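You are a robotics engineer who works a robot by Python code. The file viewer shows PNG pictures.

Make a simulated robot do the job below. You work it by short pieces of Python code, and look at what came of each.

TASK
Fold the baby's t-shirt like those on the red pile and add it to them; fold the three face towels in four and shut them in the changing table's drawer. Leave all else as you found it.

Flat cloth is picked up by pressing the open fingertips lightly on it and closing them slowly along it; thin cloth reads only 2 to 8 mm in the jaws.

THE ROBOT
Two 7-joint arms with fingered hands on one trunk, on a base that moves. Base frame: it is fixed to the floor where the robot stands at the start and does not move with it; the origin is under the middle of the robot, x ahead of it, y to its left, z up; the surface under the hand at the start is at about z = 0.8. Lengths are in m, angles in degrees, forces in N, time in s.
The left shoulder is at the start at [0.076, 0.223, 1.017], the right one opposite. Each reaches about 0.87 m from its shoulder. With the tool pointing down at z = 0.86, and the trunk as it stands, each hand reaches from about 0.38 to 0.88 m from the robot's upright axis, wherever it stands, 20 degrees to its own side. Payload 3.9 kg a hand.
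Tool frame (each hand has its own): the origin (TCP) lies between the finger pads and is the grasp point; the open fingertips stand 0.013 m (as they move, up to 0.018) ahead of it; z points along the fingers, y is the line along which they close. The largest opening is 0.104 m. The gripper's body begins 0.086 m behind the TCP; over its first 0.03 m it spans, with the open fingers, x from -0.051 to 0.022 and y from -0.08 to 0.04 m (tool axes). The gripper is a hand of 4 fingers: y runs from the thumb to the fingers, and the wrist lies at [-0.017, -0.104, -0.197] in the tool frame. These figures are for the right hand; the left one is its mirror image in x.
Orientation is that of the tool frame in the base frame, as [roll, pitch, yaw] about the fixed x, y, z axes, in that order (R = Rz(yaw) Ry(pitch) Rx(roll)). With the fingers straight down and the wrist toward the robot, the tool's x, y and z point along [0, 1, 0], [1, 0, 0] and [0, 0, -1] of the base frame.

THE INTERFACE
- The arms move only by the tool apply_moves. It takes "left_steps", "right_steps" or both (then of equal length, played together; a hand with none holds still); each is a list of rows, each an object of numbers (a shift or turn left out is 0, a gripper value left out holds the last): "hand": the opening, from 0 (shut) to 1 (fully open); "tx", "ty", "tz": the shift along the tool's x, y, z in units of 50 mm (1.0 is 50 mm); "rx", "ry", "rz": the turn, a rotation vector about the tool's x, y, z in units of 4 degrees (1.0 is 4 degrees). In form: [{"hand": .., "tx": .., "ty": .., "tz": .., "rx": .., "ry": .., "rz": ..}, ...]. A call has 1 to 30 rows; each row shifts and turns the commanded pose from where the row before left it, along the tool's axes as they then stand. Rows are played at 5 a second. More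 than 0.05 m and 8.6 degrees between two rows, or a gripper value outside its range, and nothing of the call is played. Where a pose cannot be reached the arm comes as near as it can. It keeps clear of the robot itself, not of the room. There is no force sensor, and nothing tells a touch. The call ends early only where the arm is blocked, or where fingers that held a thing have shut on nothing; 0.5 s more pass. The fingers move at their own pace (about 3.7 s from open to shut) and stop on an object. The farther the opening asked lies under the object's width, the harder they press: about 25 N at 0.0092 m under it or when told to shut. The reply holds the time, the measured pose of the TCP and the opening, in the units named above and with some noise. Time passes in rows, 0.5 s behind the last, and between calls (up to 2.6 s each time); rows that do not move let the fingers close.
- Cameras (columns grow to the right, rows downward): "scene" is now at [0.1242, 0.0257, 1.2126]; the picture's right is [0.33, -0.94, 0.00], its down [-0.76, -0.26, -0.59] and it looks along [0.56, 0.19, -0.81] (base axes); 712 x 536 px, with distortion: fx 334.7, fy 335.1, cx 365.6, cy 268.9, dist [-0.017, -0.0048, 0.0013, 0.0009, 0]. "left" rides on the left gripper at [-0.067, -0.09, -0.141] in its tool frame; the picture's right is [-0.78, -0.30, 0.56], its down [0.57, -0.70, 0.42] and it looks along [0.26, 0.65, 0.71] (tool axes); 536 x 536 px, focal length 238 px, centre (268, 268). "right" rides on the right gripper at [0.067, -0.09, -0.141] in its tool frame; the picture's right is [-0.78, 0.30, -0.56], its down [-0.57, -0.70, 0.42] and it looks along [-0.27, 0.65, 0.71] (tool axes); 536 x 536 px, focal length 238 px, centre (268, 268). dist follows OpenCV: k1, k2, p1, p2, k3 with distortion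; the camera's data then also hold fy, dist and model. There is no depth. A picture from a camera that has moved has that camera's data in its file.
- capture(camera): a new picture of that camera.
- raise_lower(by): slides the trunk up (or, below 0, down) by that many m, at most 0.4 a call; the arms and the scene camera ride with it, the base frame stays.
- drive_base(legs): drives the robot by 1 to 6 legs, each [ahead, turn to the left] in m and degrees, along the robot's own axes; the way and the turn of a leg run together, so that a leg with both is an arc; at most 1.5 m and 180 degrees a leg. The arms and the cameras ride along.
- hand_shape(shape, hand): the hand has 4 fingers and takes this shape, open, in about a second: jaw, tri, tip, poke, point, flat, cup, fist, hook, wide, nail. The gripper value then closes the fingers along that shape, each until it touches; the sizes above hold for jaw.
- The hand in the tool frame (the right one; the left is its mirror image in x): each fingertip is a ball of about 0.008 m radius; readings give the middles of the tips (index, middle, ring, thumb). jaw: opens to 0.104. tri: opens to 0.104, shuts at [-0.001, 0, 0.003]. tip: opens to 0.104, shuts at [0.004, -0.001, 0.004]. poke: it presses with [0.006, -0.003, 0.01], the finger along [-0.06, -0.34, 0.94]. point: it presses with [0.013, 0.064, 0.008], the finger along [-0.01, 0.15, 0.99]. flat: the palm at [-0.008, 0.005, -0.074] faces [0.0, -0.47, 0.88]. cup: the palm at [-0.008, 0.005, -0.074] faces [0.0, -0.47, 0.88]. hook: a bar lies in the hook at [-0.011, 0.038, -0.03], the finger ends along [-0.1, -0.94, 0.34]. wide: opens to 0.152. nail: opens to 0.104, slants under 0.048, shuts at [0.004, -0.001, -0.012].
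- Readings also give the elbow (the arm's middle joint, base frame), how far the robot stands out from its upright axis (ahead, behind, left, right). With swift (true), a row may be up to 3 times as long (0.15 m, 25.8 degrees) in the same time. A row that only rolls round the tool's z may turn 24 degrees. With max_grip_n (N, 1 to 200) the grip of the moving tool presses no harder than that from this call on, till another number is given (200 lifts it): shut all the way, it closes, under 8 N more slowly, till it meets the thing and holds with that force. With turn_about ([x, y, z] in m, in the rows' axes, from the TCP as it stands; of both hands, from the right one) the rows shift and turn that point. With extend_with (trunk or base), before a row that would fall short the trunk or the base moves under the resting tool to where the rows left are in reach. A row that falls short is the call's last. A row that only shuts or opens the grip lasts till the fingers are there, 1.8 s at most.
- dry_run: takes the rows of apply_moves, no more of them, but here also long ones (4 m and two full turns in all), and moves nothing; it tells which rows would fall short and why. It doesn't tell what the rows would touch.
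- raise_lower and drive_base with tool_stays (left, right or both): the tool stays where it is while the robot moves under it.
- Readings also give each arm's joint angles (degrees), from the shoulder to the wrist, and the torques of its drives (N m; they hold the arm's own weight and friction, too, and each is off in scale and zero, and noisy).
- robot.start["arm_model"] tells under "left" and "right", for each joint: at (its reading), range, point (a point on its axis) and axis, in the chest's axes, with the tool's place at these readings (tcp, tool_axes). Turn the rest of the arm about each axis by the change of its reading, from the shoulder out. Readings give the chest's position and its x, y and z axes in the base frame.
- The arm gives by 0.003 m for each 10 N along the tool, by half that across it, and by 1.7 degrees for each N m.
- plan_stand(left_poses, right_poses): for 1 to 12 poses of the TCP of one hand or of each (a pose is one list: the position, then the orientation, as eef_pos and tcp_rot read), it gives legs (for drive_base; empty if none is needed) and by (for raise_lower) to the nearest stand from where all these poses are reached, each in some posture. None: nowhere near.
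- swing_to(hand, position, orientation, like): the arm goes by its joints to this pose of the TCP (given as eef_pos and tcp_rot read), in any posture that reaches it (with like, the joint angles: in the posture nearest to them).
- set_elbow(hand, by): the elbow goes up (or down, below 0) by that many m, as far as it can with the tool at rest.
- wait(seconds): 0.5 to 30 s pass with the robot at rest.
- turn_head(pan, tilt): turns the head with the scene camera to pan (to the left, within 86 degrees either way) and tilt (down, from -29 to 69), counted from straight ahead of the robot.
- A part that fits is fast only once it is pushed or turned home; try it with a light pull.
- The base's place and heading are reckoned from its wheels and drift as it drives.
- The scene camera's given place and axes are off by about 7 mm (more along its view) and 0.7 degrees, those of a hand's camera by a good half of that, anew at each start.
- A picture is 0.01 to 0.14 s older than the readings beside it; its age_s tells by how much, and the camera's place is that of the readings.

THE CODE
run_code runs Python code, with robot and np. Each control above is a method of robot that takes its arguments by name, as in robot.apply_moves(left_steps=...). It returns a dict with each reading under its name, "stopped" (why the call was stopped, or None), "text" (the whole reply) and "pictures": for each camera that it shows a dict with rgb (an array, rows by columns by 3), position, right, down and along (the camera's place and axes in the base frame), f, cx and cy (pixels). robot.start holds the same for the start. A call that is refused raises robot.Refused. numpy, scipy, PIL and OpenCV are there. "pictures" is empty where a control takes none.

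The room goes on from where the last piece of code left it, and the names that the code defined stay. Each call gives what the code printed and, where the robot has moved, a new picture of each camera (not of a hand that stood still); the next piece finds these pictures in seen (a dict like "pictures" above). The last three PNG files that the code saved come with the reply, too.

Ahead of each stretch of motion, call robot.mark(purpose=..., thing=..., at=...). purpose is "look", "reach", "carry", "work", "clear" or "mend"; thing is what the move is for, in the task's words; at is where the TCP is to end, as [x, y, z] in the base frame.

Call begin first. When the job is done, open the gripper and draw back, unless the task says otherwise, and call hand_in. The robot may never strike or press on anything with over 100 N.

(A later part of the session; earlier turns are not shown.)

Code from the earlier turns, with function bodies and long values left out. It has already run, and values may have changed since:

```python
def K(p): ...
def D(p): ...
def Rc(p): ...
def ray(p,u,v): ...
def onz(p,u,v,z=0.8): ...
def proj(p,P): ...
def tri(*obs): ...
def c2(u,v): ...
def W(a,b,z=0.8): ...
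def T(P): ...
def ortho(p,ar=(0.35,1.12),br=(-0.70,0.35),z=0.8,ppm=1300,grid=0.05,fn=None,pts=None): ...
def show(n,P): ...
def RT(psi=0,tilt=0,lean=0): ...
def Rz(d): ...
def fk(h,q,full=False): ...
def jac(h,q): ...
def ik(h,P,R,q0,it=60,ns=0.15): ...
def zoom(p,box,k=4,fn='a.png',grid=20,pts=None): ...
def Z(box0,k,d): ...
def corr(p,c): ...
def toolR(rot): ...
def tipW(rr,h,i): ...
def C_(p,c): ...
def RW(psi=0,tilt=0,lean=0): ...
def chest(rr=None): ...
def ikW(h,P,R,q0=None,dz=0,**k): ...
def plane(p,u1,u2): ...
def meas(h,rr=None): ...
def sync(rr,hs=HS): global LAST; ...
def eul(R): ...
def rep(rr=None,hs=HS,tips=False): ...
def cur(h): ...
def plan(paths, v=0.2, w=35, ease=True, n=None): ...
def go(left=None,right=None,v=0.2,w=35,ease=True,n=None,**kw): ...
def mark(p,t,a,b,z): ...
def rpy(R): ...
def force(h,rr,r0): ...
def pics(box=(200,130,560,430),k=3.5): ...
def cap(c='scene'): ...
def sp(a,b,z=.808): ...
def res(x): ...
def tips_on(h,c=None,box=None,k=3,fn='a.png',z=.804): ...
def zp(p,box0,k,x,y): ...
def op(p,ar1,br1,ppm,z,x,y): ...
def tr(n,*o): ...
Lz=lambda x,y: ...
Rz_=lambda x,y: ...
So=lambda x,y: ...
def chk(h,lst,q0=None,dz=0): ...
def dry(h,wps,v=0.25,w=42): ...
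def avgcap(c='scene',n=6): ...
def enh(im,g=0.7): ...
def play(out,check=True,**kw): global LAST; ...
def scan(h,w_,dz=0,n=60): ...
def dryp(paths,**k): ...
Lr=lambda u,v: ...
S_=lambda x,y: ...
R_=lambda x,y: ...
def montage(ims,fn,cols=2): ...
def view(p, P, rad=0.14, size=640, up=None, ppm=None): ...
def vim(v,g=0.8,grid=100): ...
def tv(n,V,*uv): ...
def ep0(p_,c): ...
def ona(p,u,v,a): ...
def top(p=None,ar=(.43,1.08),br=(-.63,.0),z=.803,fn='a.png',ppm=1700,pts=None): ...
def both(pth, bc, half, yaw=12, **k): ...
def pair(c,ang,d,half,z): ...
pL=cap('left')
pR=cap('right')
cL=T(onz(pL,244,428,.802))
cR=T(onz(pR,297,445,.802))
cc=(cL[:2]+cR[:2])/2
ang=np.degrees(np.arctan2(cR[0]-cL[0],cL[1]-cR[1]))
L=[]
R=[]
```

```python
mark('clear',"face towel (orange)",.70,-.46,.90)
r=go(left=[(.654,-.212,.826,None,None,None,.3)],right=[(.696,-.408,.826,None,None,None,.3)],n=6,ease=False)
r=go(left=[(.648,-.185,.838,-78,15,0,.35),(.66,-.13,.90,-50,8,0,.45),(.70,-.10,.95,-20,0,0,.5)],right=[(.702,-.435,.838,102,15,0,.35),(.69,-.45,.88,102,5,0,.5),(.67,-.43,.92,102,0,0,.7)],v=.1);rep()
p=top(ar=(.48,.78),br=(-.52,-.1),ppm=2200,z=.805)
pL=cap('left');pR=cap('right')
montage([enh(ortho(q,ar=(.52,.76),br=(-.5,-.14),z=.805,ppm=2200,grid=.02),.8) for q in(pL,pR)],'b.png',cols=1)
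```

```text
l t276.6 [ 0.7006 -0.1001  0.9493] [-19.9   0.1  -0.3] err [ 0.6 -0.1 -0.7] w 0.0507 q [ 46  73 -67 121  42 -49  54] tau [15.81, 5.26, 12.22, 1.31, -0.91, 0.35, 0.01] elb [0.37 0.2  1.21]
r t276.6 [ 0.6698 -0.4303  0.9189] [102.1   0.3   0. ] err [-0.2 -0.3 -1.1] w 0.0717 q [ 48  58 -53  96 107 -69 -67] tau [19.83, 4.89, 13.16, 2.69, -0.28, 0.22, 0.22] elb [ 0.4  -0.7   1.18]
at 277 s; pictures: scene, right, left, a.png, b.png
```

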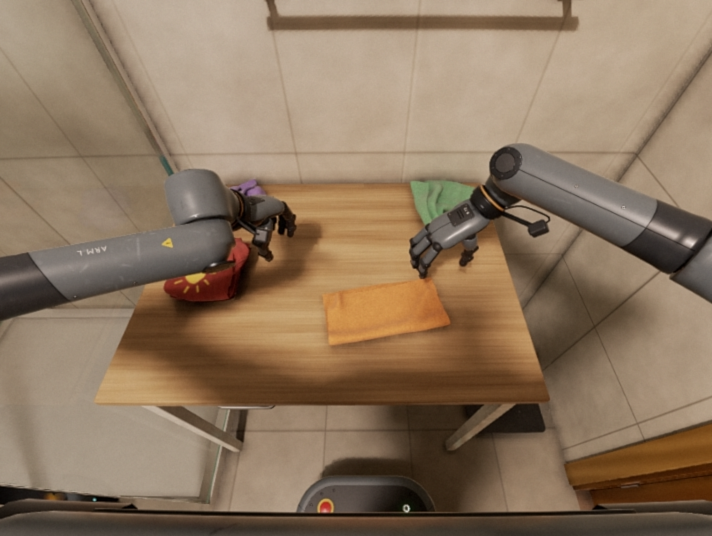

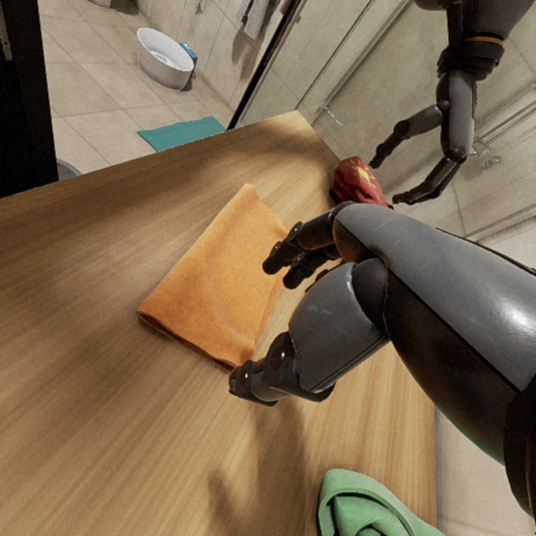

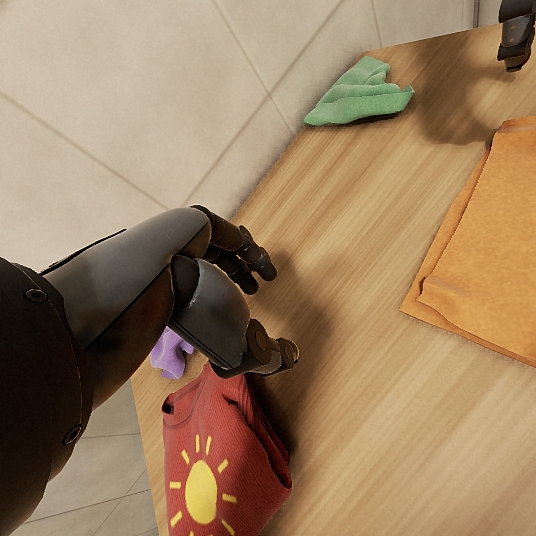

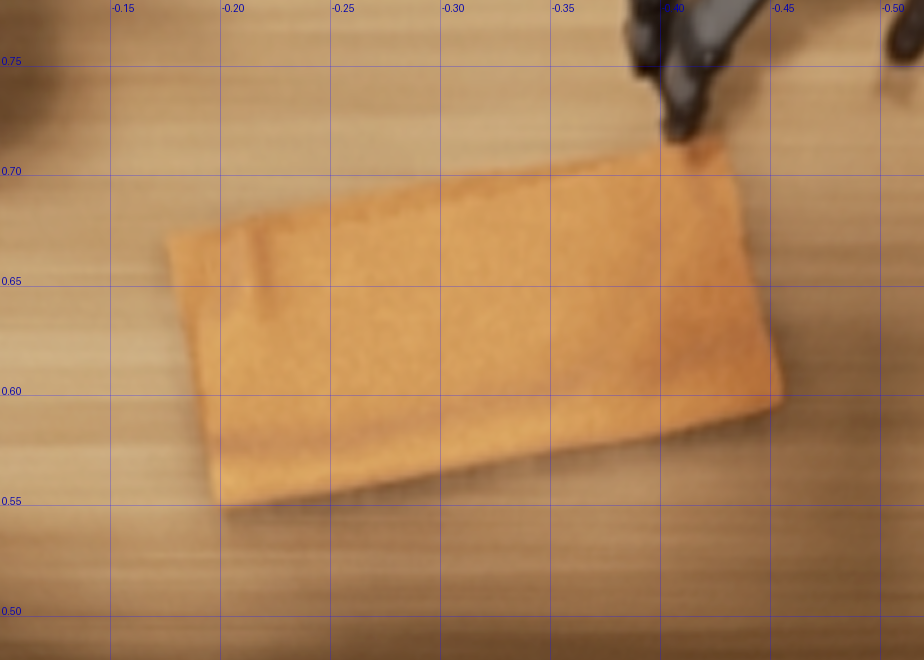

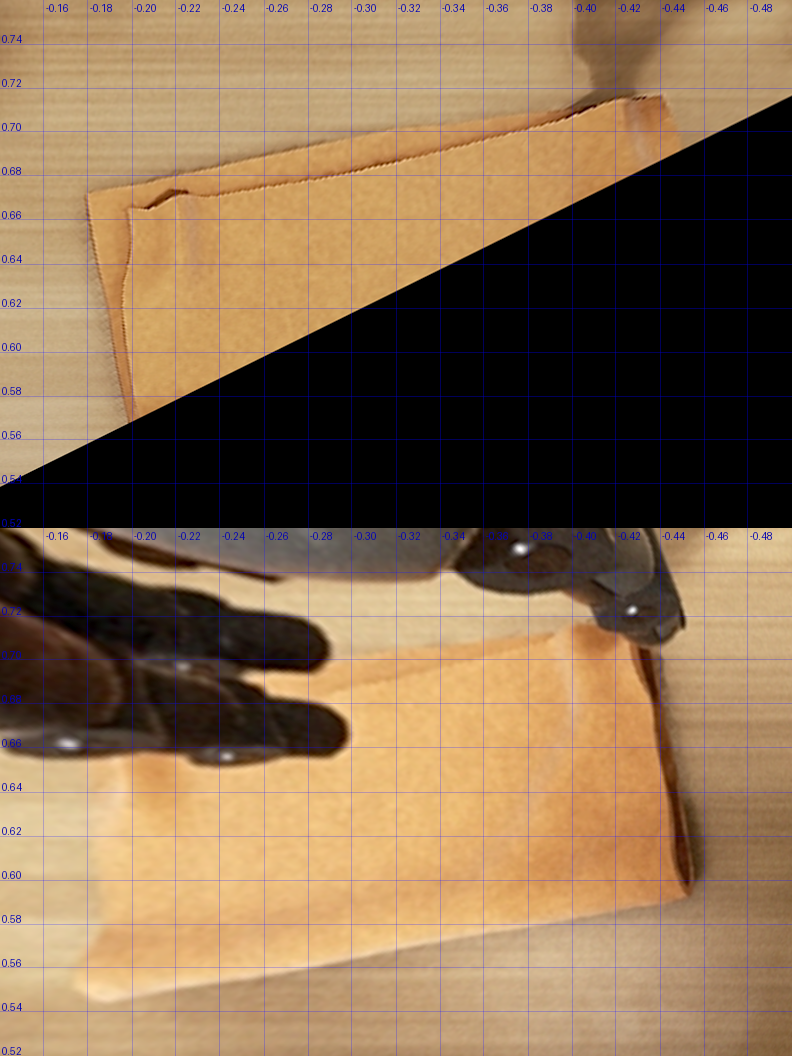

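```python
mark('reach',"face towel (orange)",.63,-.316,.816)
r=robot.set_elbow(hand='left',by=-0.14);LAST=r
r=go(right=[(.64,-.34,.875,101,0,0,.64),(.631,-.316,.84,101,0,0,.62)],v=.14)
r=go(right=[(.631,-.316,.8165)],v=.05);rep()
tips_on('right',fn='a.png',z=.806)
```

```text
l t280.8 [ 0.6997 -0.1     0.9497] [-20.1   0.2  -0.2] err [-0.3  0.  -0.3] w 0.051 q [ 20  49 -32 118  35 -69  30] tau [14.79, 4.25, 10.49, 5.3, -0.9, 0.46, 0.05] elb [0.33 0.15 1.08]
r t280.8 [ 0.6302 -0.3159  0.818 ] [101.1   0.2   0.1] err [-0.8  0.1  1.5] w 0.0642 q [ 46  43 -64  94  91 -56 -57] tau [17.06, 2.35, 10.76, 2.91, -0.57, 0.27, 0.05] elb [ 0.42 -0.65  1.12]
at 281 s; pictures: scene, right, a.png
```

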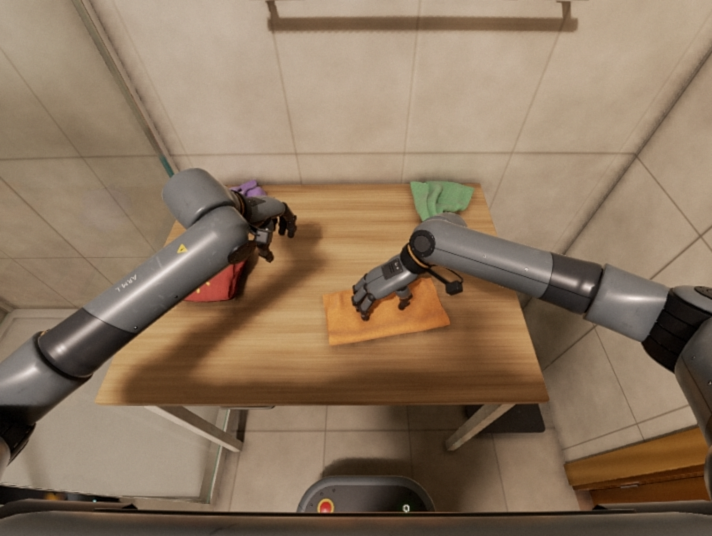

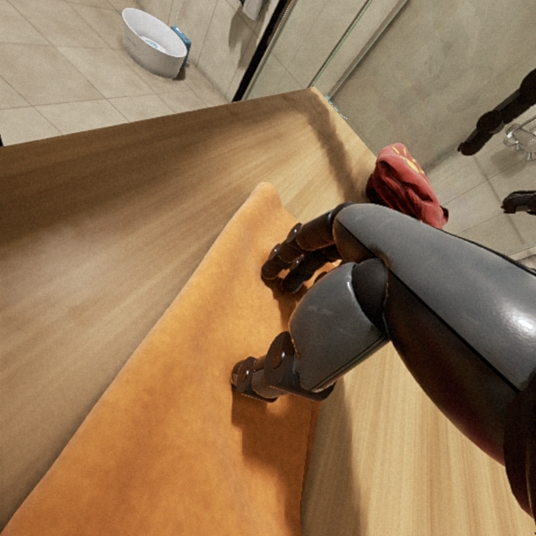

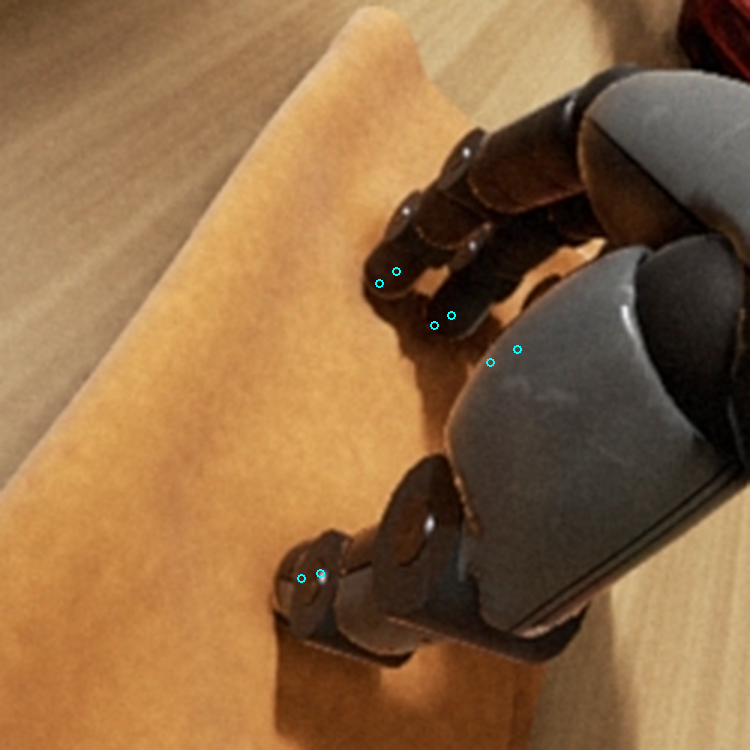

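```python
r=go(right=[(.631,-.316,.8152,101,0,0,0)],n=14,ease=False,max_grip_n=18);rep(hs=['right'],tips=True)
p=top(ar=(.48,.78),br=(-.52,-.1),ppm=2200,z=.805)
vim(view(cap('left'),(.64,-.31,.82),.13,640)).save('b.png')
```

```text
r t285.1 [ 0.6307 -0.3153  0.8176] [101.1   0.3   0. ] err [-0.3  0.7  2.4] w 0.0141 q [ 45  43 -64  94  91 -56 -57] tau [16.97, 3.41, 9.72, 2.58, -0.78, -0.04, 0.14] elb [ 0.42 -0.65  1.12]
   tips [[0.0079, 0.0141, 0.0035], [-0.0108, 0.0151, 0.0024], [-0.0298, 0.0096, 0.0002], [0.0011, -0.0079, 0.0013]]
at 285 s; pictures: scene, right, a.png, b.png
```

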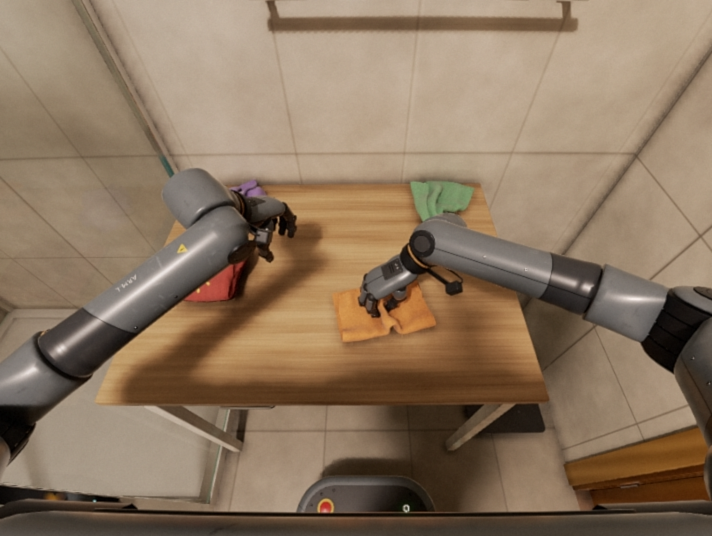

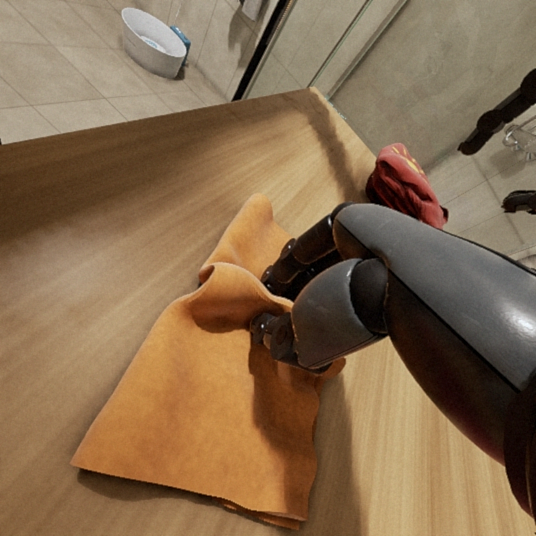

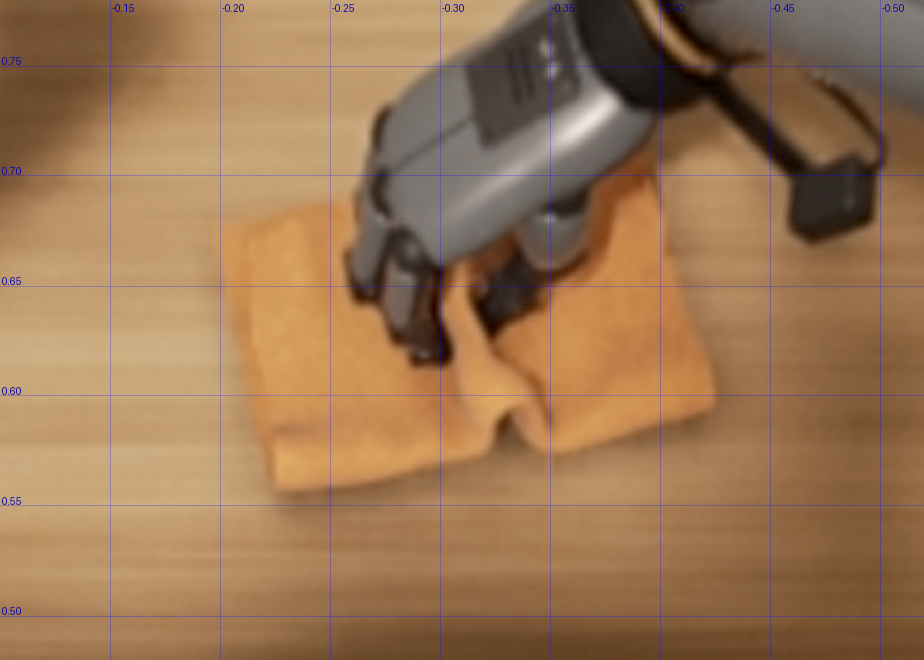

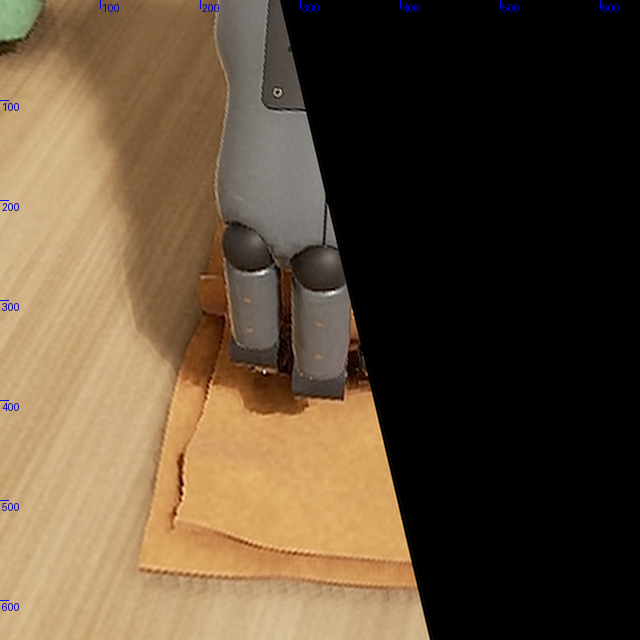

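```python
mark('work',"face towel (orange)",.56,-.44,.945)
r=go(right=[(.631,-.316,.87,101,0,0),(.615,-.35,.935,97,3,0),(.56,-.44,.945,90,10,0)],v=.1);rep(hs=['right'])
p=avgcap('scene',2);pR=cap('right')
montage([vim(view(q,(.56,-.44,.89),.12,640)) for q in(p,pR)],'a.png')
```

```text
r t288.2 [ 0.5598 -0.4401  0.9441] [90.1 10.  -0.1] err [-0.2 -0.1 -0.9] w 0.0078 q [ 28  82 -43 124 117 -50 -60] tau [12.83, 6.33, 13.03, 1.68, -0.1, 0.22, 0.21] elb [ 0.3  -0.77  1.22]
at 290 s; pictures: scene, right, a.png
```

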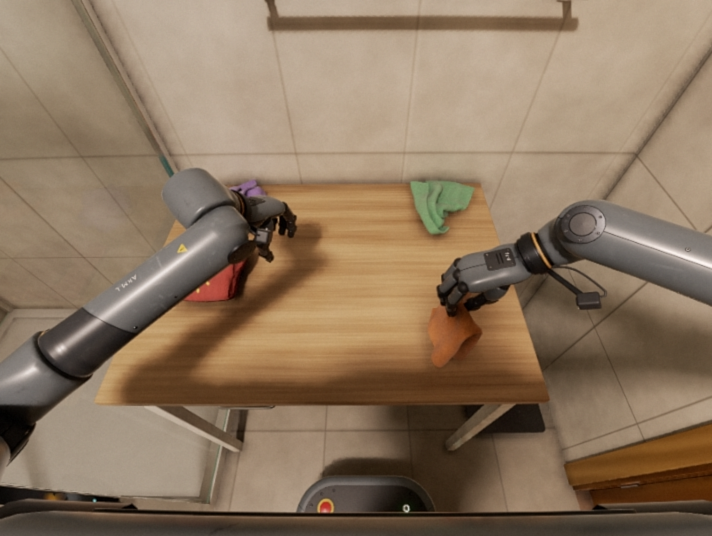

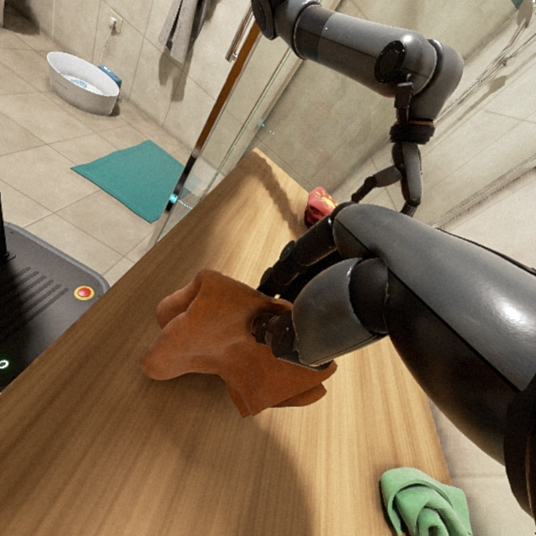

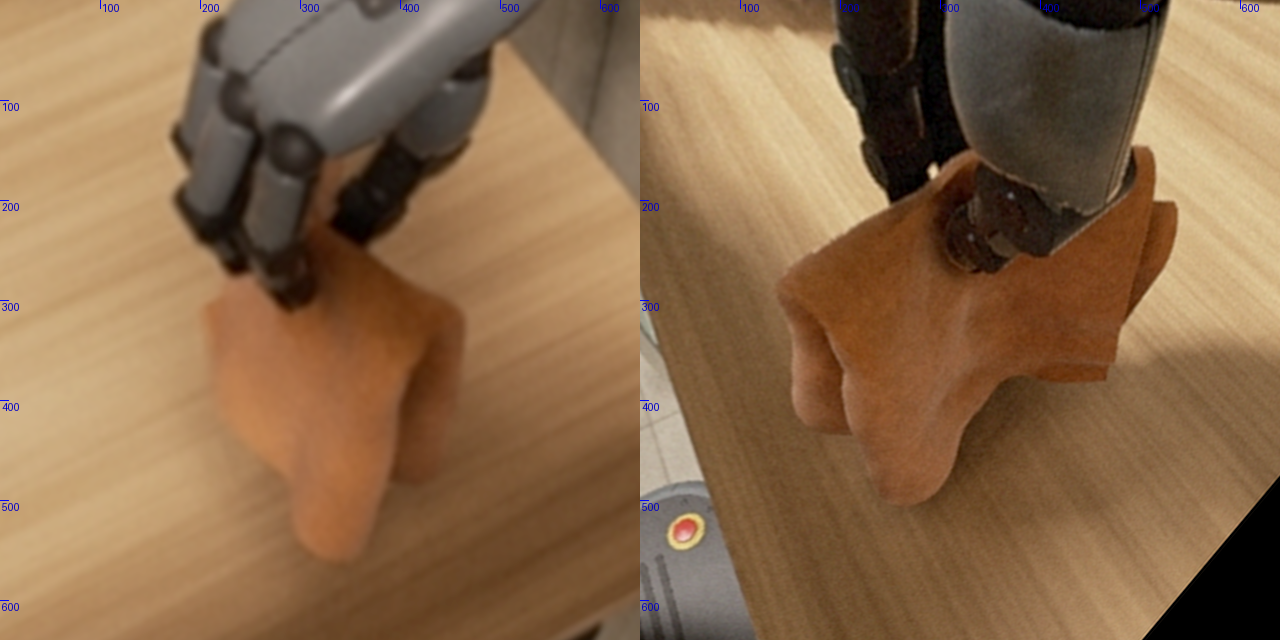

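```python
mark('carry',"face towel (orange)",.545,-.565,.83)
r=go(right=[(.555,-.455,.925,90,25,0),(.55,-.50,.88,90,35,0),(.545,-.545,.842,90,38,0),(.545,-.565,.83,90,38,0)],v=.08);rep(hs=['right'])
p=top(ar=(.42,.72),br=(-.68,-.35),ppm=2400,z=.812)
```

```text
r t293.1 [ 0.5445 -0.5655  0.8289] [89.9 38.   0.1] err [-0.5 -0.5 -1.1] w 0.0078 q [  11   62  -30   76  144  -82 -111] tau [11.08, 9.89, 11.01, 3.19, 1.0, -0.36, 0.19] elb [ 0.27 -0.74  1.12]
at 293 s; pictures: scene, right, a.png
```

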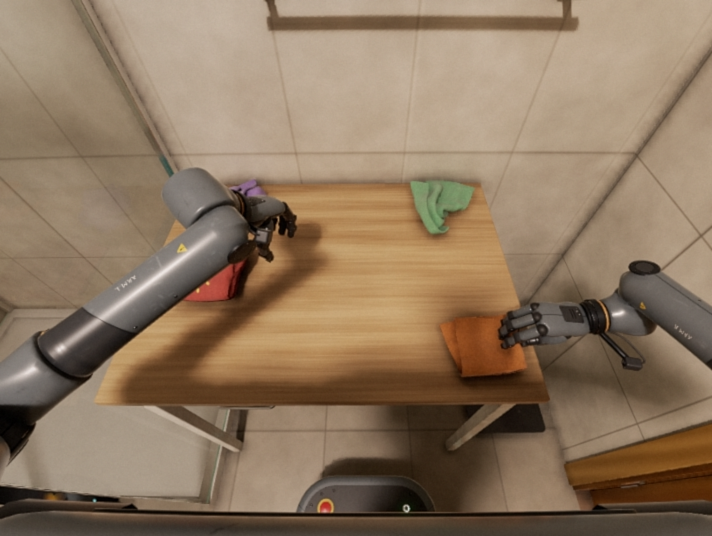

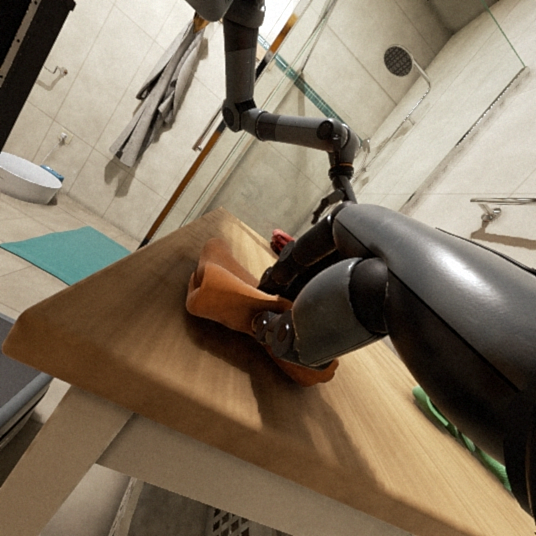

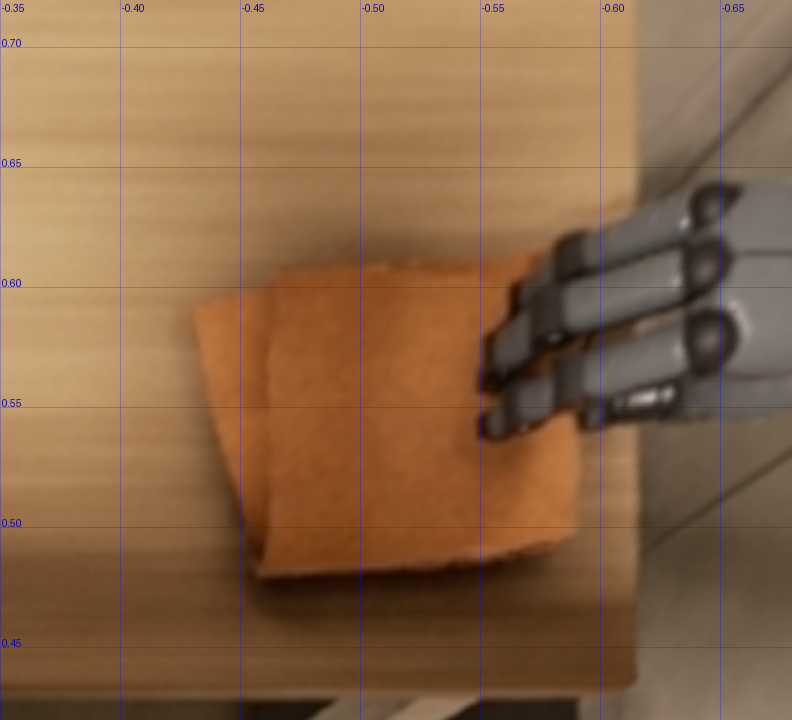

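```python
mark('clear',"face towel (orange)",.68,-.58,.93)
r=go(right=[(.545,-.572,.834,90,38,0,.3)],n=6,ease=False)
r=go(right=[(.545,-.615,.842,90,36,0,.35),(.58,-.64,.89,75,22,0,.4),(.68,-.60,.94,45,5,0,.45)],v=.12);rep(hs=['right'])
p=top(ar=(.42,.72),br=(-.68,-.35),ppm=2400,z=.812)
pR=cap('right');vim(view(p,(.55,-.52,.81),.11,640)).save('b.png')
```

```text
r t297.7 [ 0.6805 -0.5994  0.9389] [45.   5.3  0.2] err [ 0.5  0.6 -1.1] w 0.0456 q [ 26  87 -42 109 103 -34 -29] tau [14.64, 8.67, 14.02, 0.24, -0.79, 0.44, 0.19] elb [ 0.28 -0.78  1.24]
at 298 s; pictures: scene, right, a.png, b.png
```

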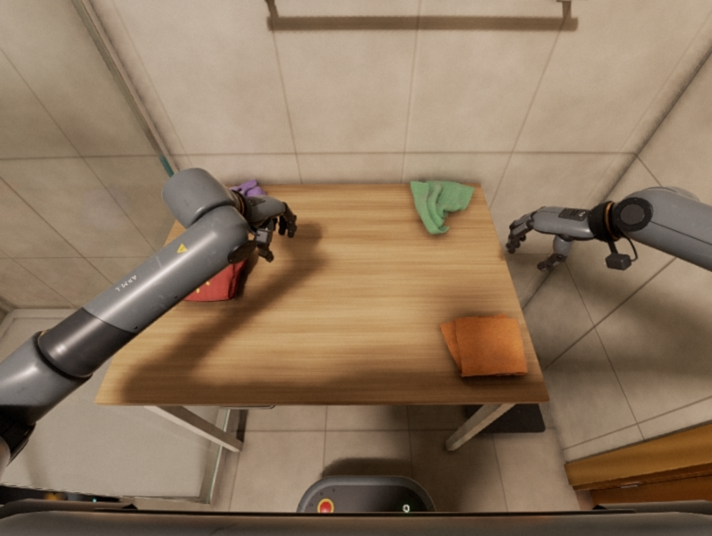

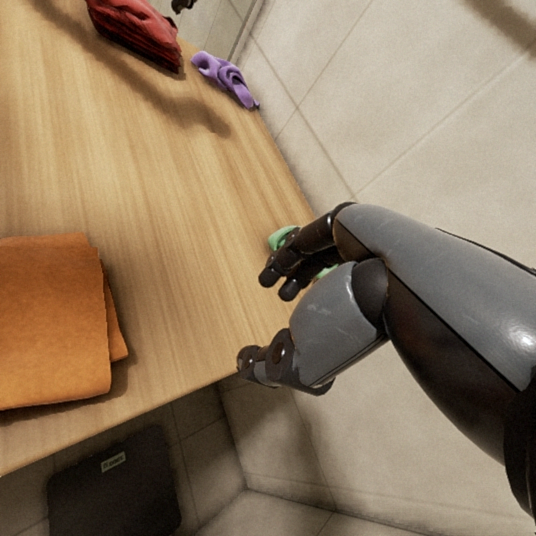

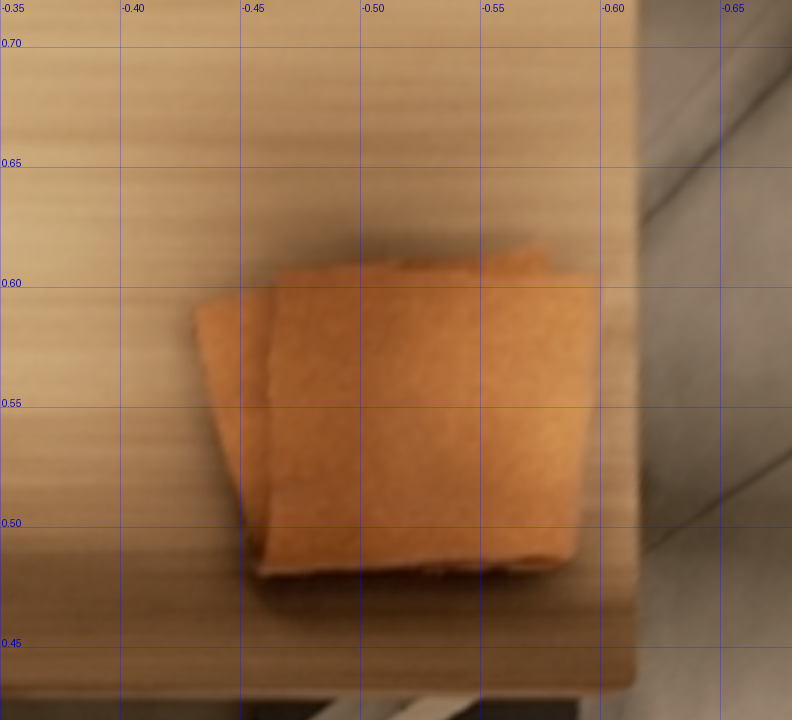

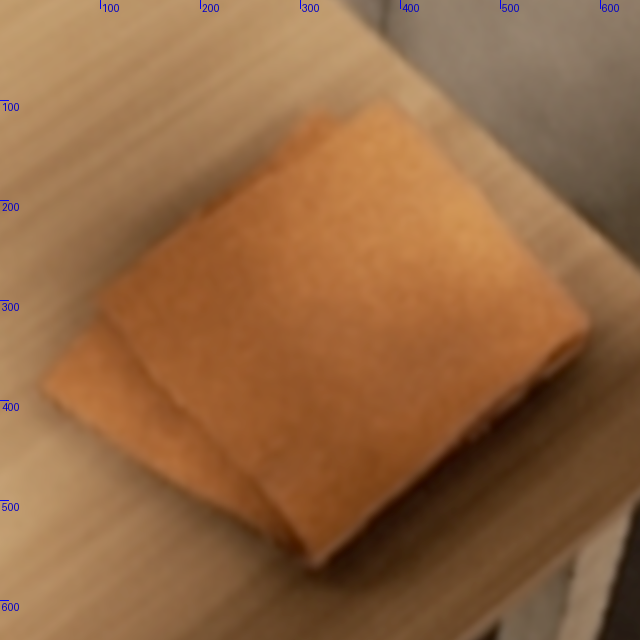

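```python
import inspect
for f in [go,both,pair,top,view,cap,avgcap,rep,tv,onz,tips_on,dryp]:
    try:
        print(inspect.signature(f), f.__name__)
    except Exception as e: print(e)
p=avgcap('scene',3)
top(p,ar=(0.40,1.10),br=(-0.68,0.30),z=0.803,fn='top.png',ppm=1200)
from PIL import Image
Image.fromarray(p['rgb'].astype('uint8')).resize((1424,1072),Image.LANCZOS).save('sc.png')
rep()
```

```text
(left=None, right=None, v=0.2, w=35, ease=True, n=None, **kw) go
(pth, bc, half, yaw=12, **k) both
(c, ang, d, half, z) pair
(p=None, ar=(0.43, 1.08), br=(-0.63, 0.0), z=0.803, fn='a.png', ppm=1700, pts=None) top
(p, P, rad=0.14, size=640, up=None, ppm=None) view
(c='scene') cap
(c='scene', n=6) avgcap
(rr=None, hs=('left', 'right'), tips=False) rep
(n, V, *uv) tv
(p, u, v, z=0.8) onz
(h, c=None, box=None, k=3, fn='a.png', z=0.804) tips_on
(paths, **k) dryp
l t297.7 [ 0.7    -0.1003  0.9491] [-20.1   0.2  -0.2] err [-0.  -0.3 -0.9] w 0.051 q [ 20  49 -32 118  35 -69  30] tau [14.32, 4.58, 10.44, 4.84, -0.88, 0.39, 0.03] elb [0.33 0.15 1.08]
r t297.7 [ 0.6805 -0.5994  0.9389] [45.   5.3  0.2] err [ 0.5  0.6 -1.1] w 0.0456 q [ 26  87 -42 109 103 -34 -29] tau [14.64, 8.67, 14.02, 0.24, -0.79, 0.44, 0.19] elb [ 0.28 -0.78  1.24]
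at 298 s; pictures: top.png, sc.png
```

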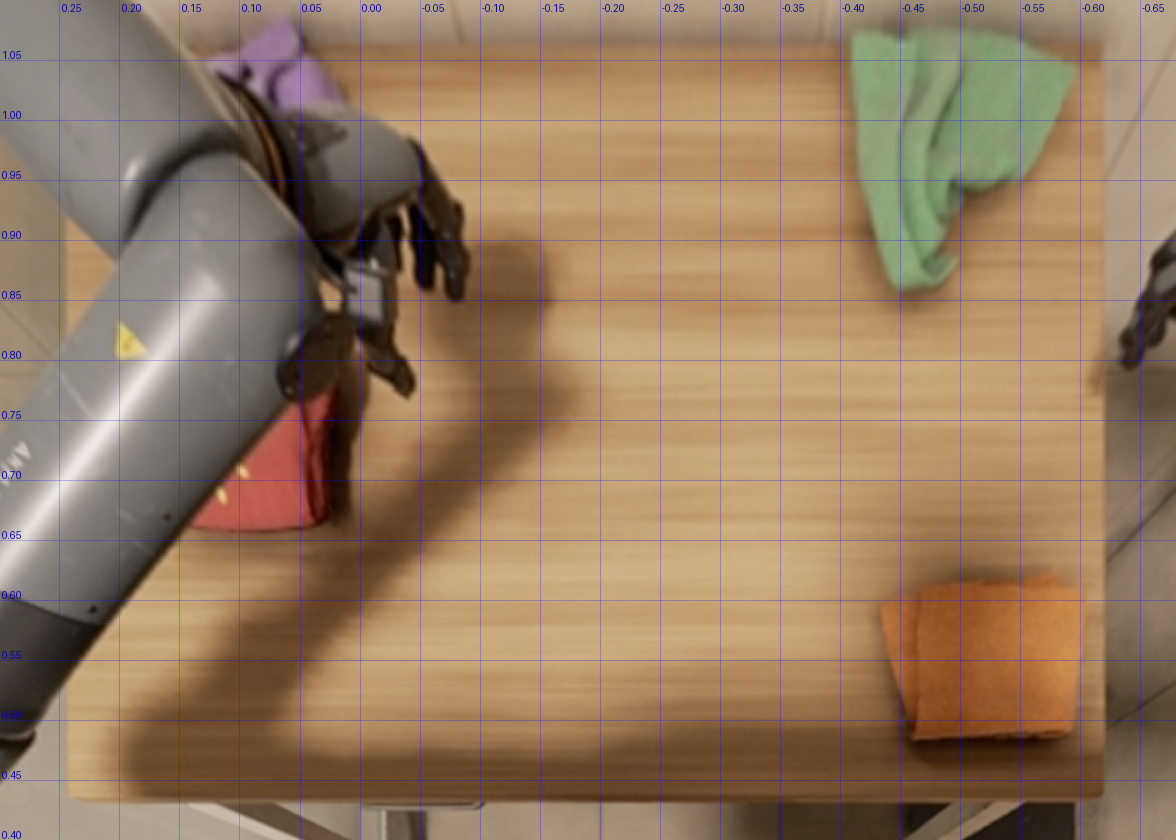

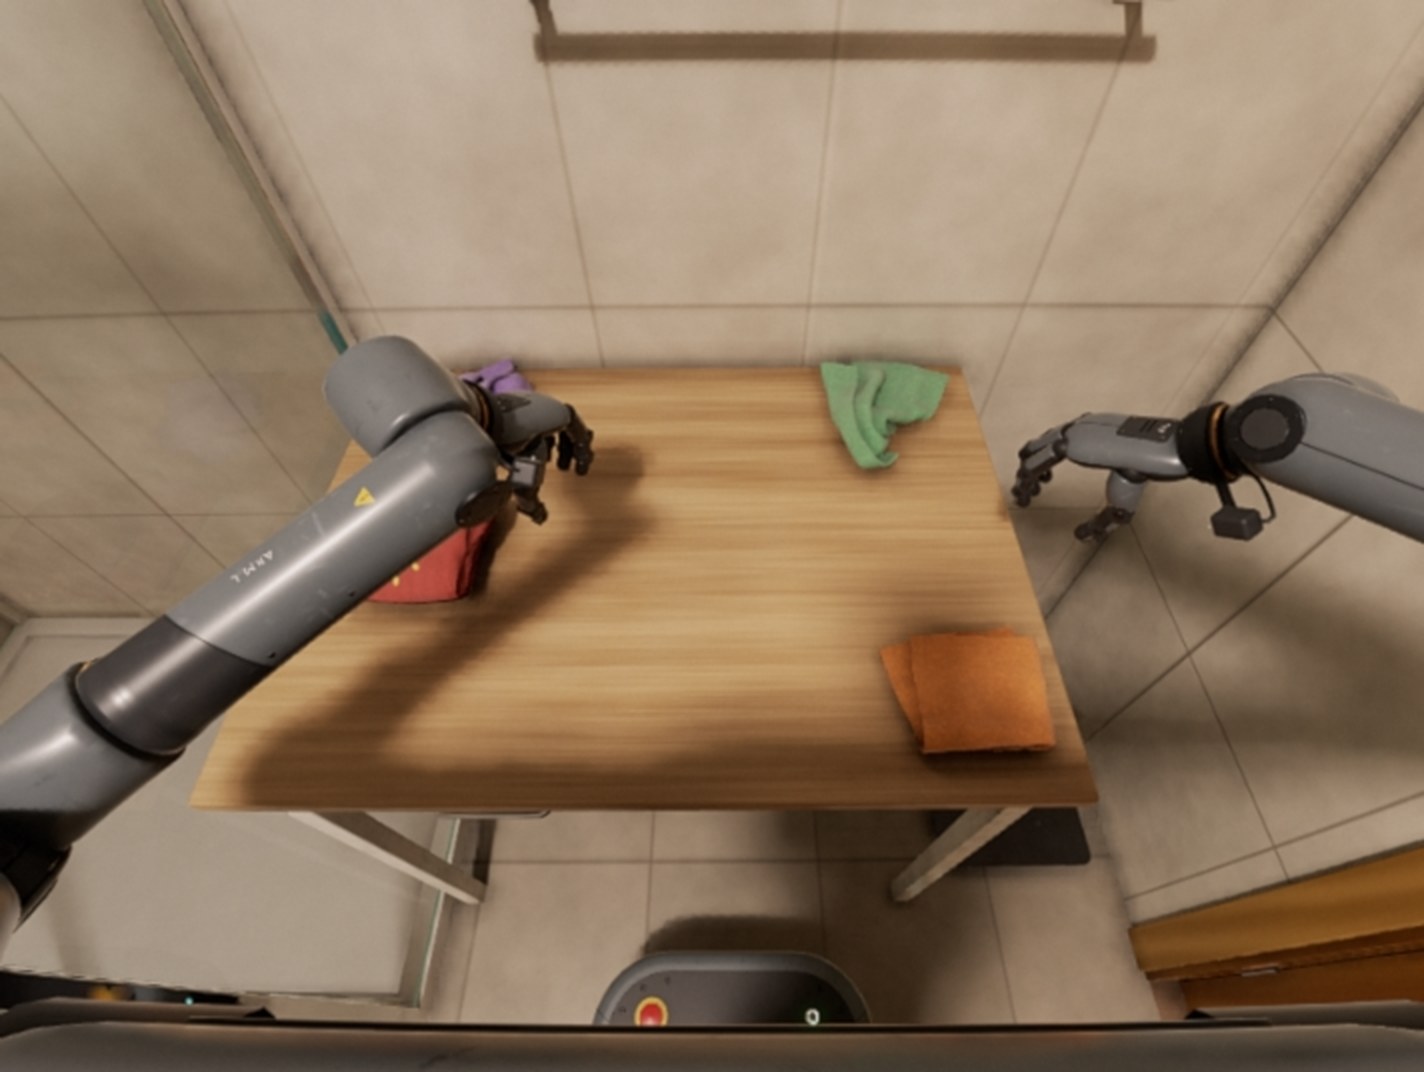

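```python
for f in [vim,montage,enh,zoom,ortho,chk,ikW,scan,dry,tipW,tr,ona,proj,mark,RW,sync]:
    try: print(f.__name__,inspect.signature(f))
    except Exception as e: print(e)
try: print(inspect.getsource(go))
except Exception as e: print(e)
ps=avgcap('scene',8); pr=avgcap('right',6); pl=avgcap('left',6)
P=W(0.94,-0.49,0.82)
vs=view(ps,P,0.16); vr=view(pr,P,0.16); vl=view(pl,P,0.16)
print(type(vs), vs.keys() if isinstance(vs,dict) else None)
Image.fromarray(np.hstack([np.array(v['rgb']).astype('uint8') for v in (vs,vr,vl)])).save('m.png')
```

```text
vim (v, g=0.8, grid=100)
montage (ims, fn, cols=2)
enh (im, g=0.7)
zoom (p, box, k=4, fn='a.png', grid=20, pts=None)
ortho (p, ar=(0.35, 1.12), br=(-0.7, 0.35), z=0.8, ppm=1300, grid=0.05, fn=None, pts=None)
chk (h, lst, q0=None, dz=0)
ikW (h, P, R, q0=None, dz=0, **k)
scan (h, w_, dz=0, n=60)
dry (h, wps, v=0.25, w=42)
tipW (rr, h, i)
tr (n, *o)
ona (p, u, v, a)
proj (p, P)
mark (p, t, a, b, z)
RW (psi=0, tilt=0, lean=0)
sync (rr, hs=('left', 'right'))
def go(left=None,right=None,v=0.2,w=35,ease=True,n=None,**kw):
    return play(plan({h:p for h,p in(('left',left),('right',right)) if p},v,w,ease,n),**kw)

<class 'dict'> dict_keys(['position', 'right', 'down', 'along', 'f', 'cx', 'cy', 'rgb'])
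at 298 s; pictures: m.png
```

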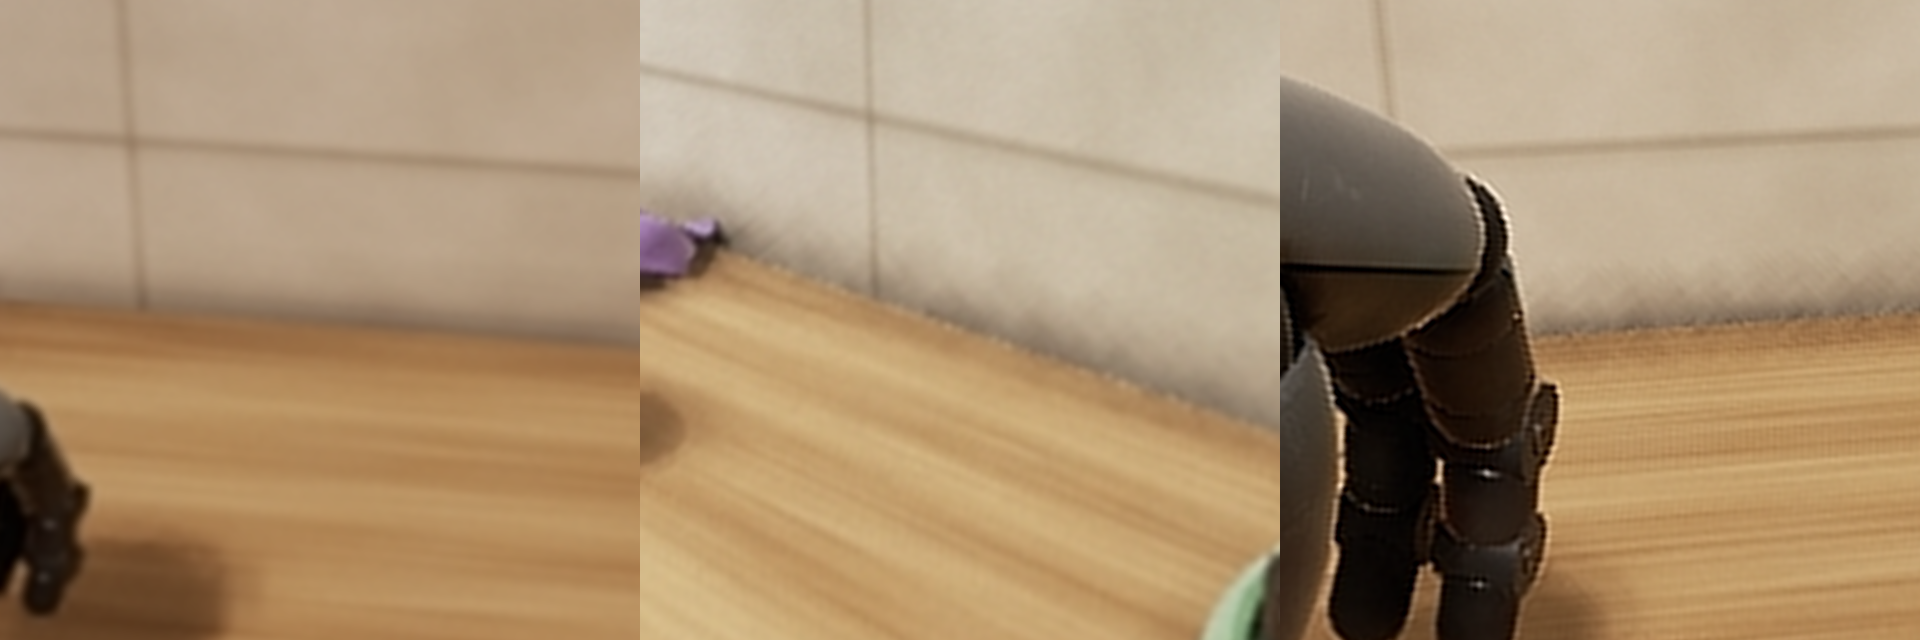

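```python
P=(0.94,-0.49,0.82)
vs=view(ps,P,0.16); vr=view(pr,P,0.16); vl=view(pl,P,0.16)
montage([vim(v) for v in (vs,vr,vl)],'m.png',cols=3)
```

```text
at 298 s; pictures: m.png
```

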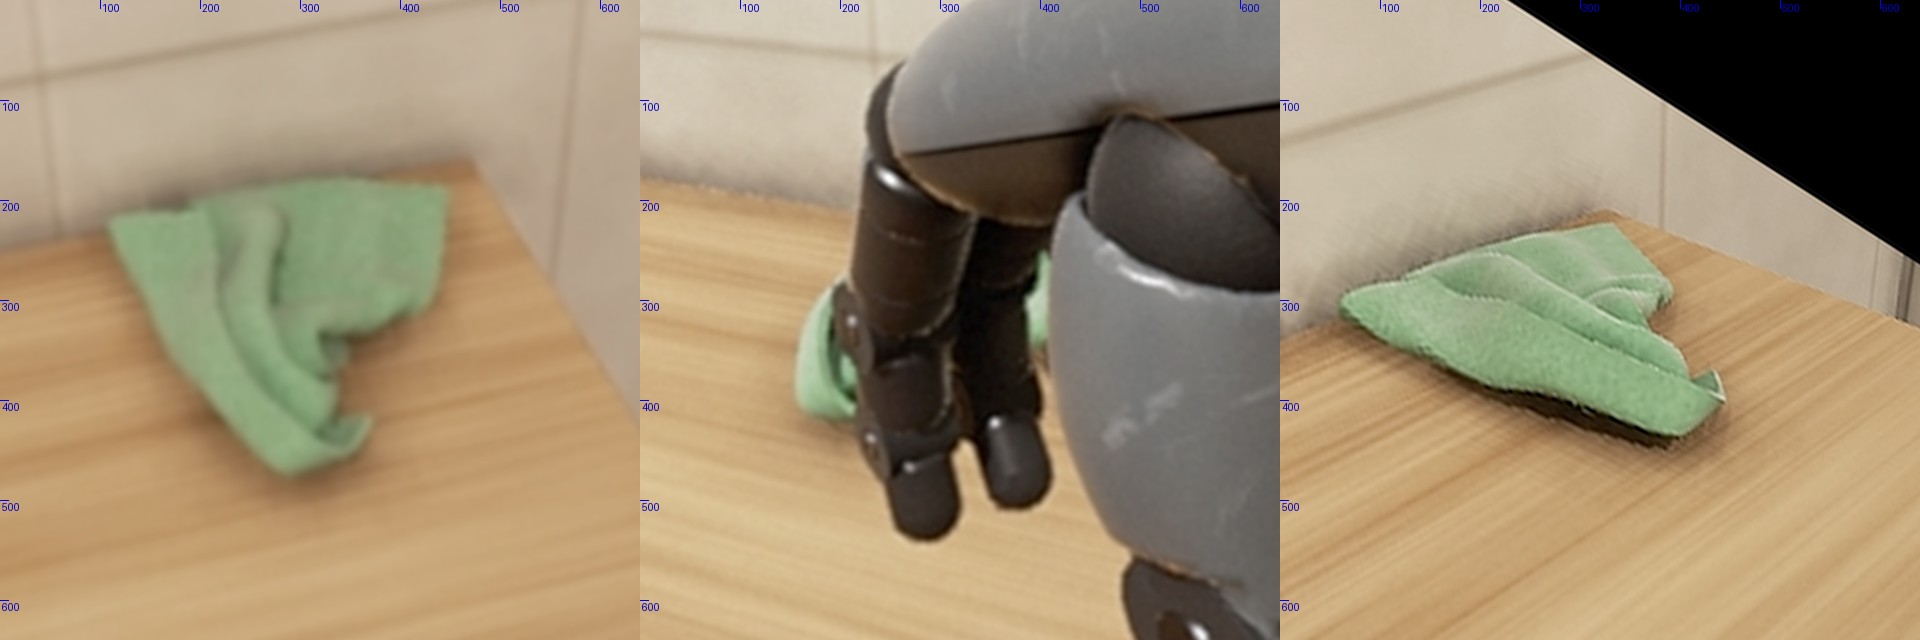

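```python
V=[vs,vl]
tv('tip',V,(369,416),(437,371))
tv('farleft',V,(108,217),(60,300))
tv('farright',V,(450,188),(333,224))
tv('nearlow',V,(292,474),(388,435))
P=(0.875,-0.47,0.82)
vs2=view(ps,P,0.07); vl2=view(pl,P,0.07); vr2=view(pr,P,0.07)
montage([vim(v) for v in (vs2,vr2,vl2)],'m.png',cols=3)
for h in ('left','right'):
    print(h,LAST[h].keys() if h in LAST else LAST.keys())
    break
```

```text
tip [ 0.8655 -0.4904  0.8219] [0.0005 0.0005]
farleft [ 1.0455 -0.4071  0.8246] [0.0012 0.0012]
farright [ 1.0311 -0.5942  0.8117] [0.0003 0.0003]
nearlow [ 0.8561 -0.4487  0.8086] [0.002 0.002]
left dict_keys(['stopped', 'text', 'time_s', 'left_eef_pos', 'left_tcp_rot', 'left_gripper_width', 'left_shape', 'left_fingertips', 'left_joint angles', 'left_joint torques', 'left_elbow', 'right_eef_pos', 'right_tcp_rot', 'right_gripper_width', 'right_shape', 'right_fingertips', 'right_joint angles', 'right_joint torques', 'right_elbow', "right joints allow a turn about the tool's z of", 'trunk travel left (down, up)', 'robot x, y, heading', 'stands out', 'chest position', 'chest axes', 'head pan, tilt', 'pictures'])
at 298 s; pictures: m.png
```

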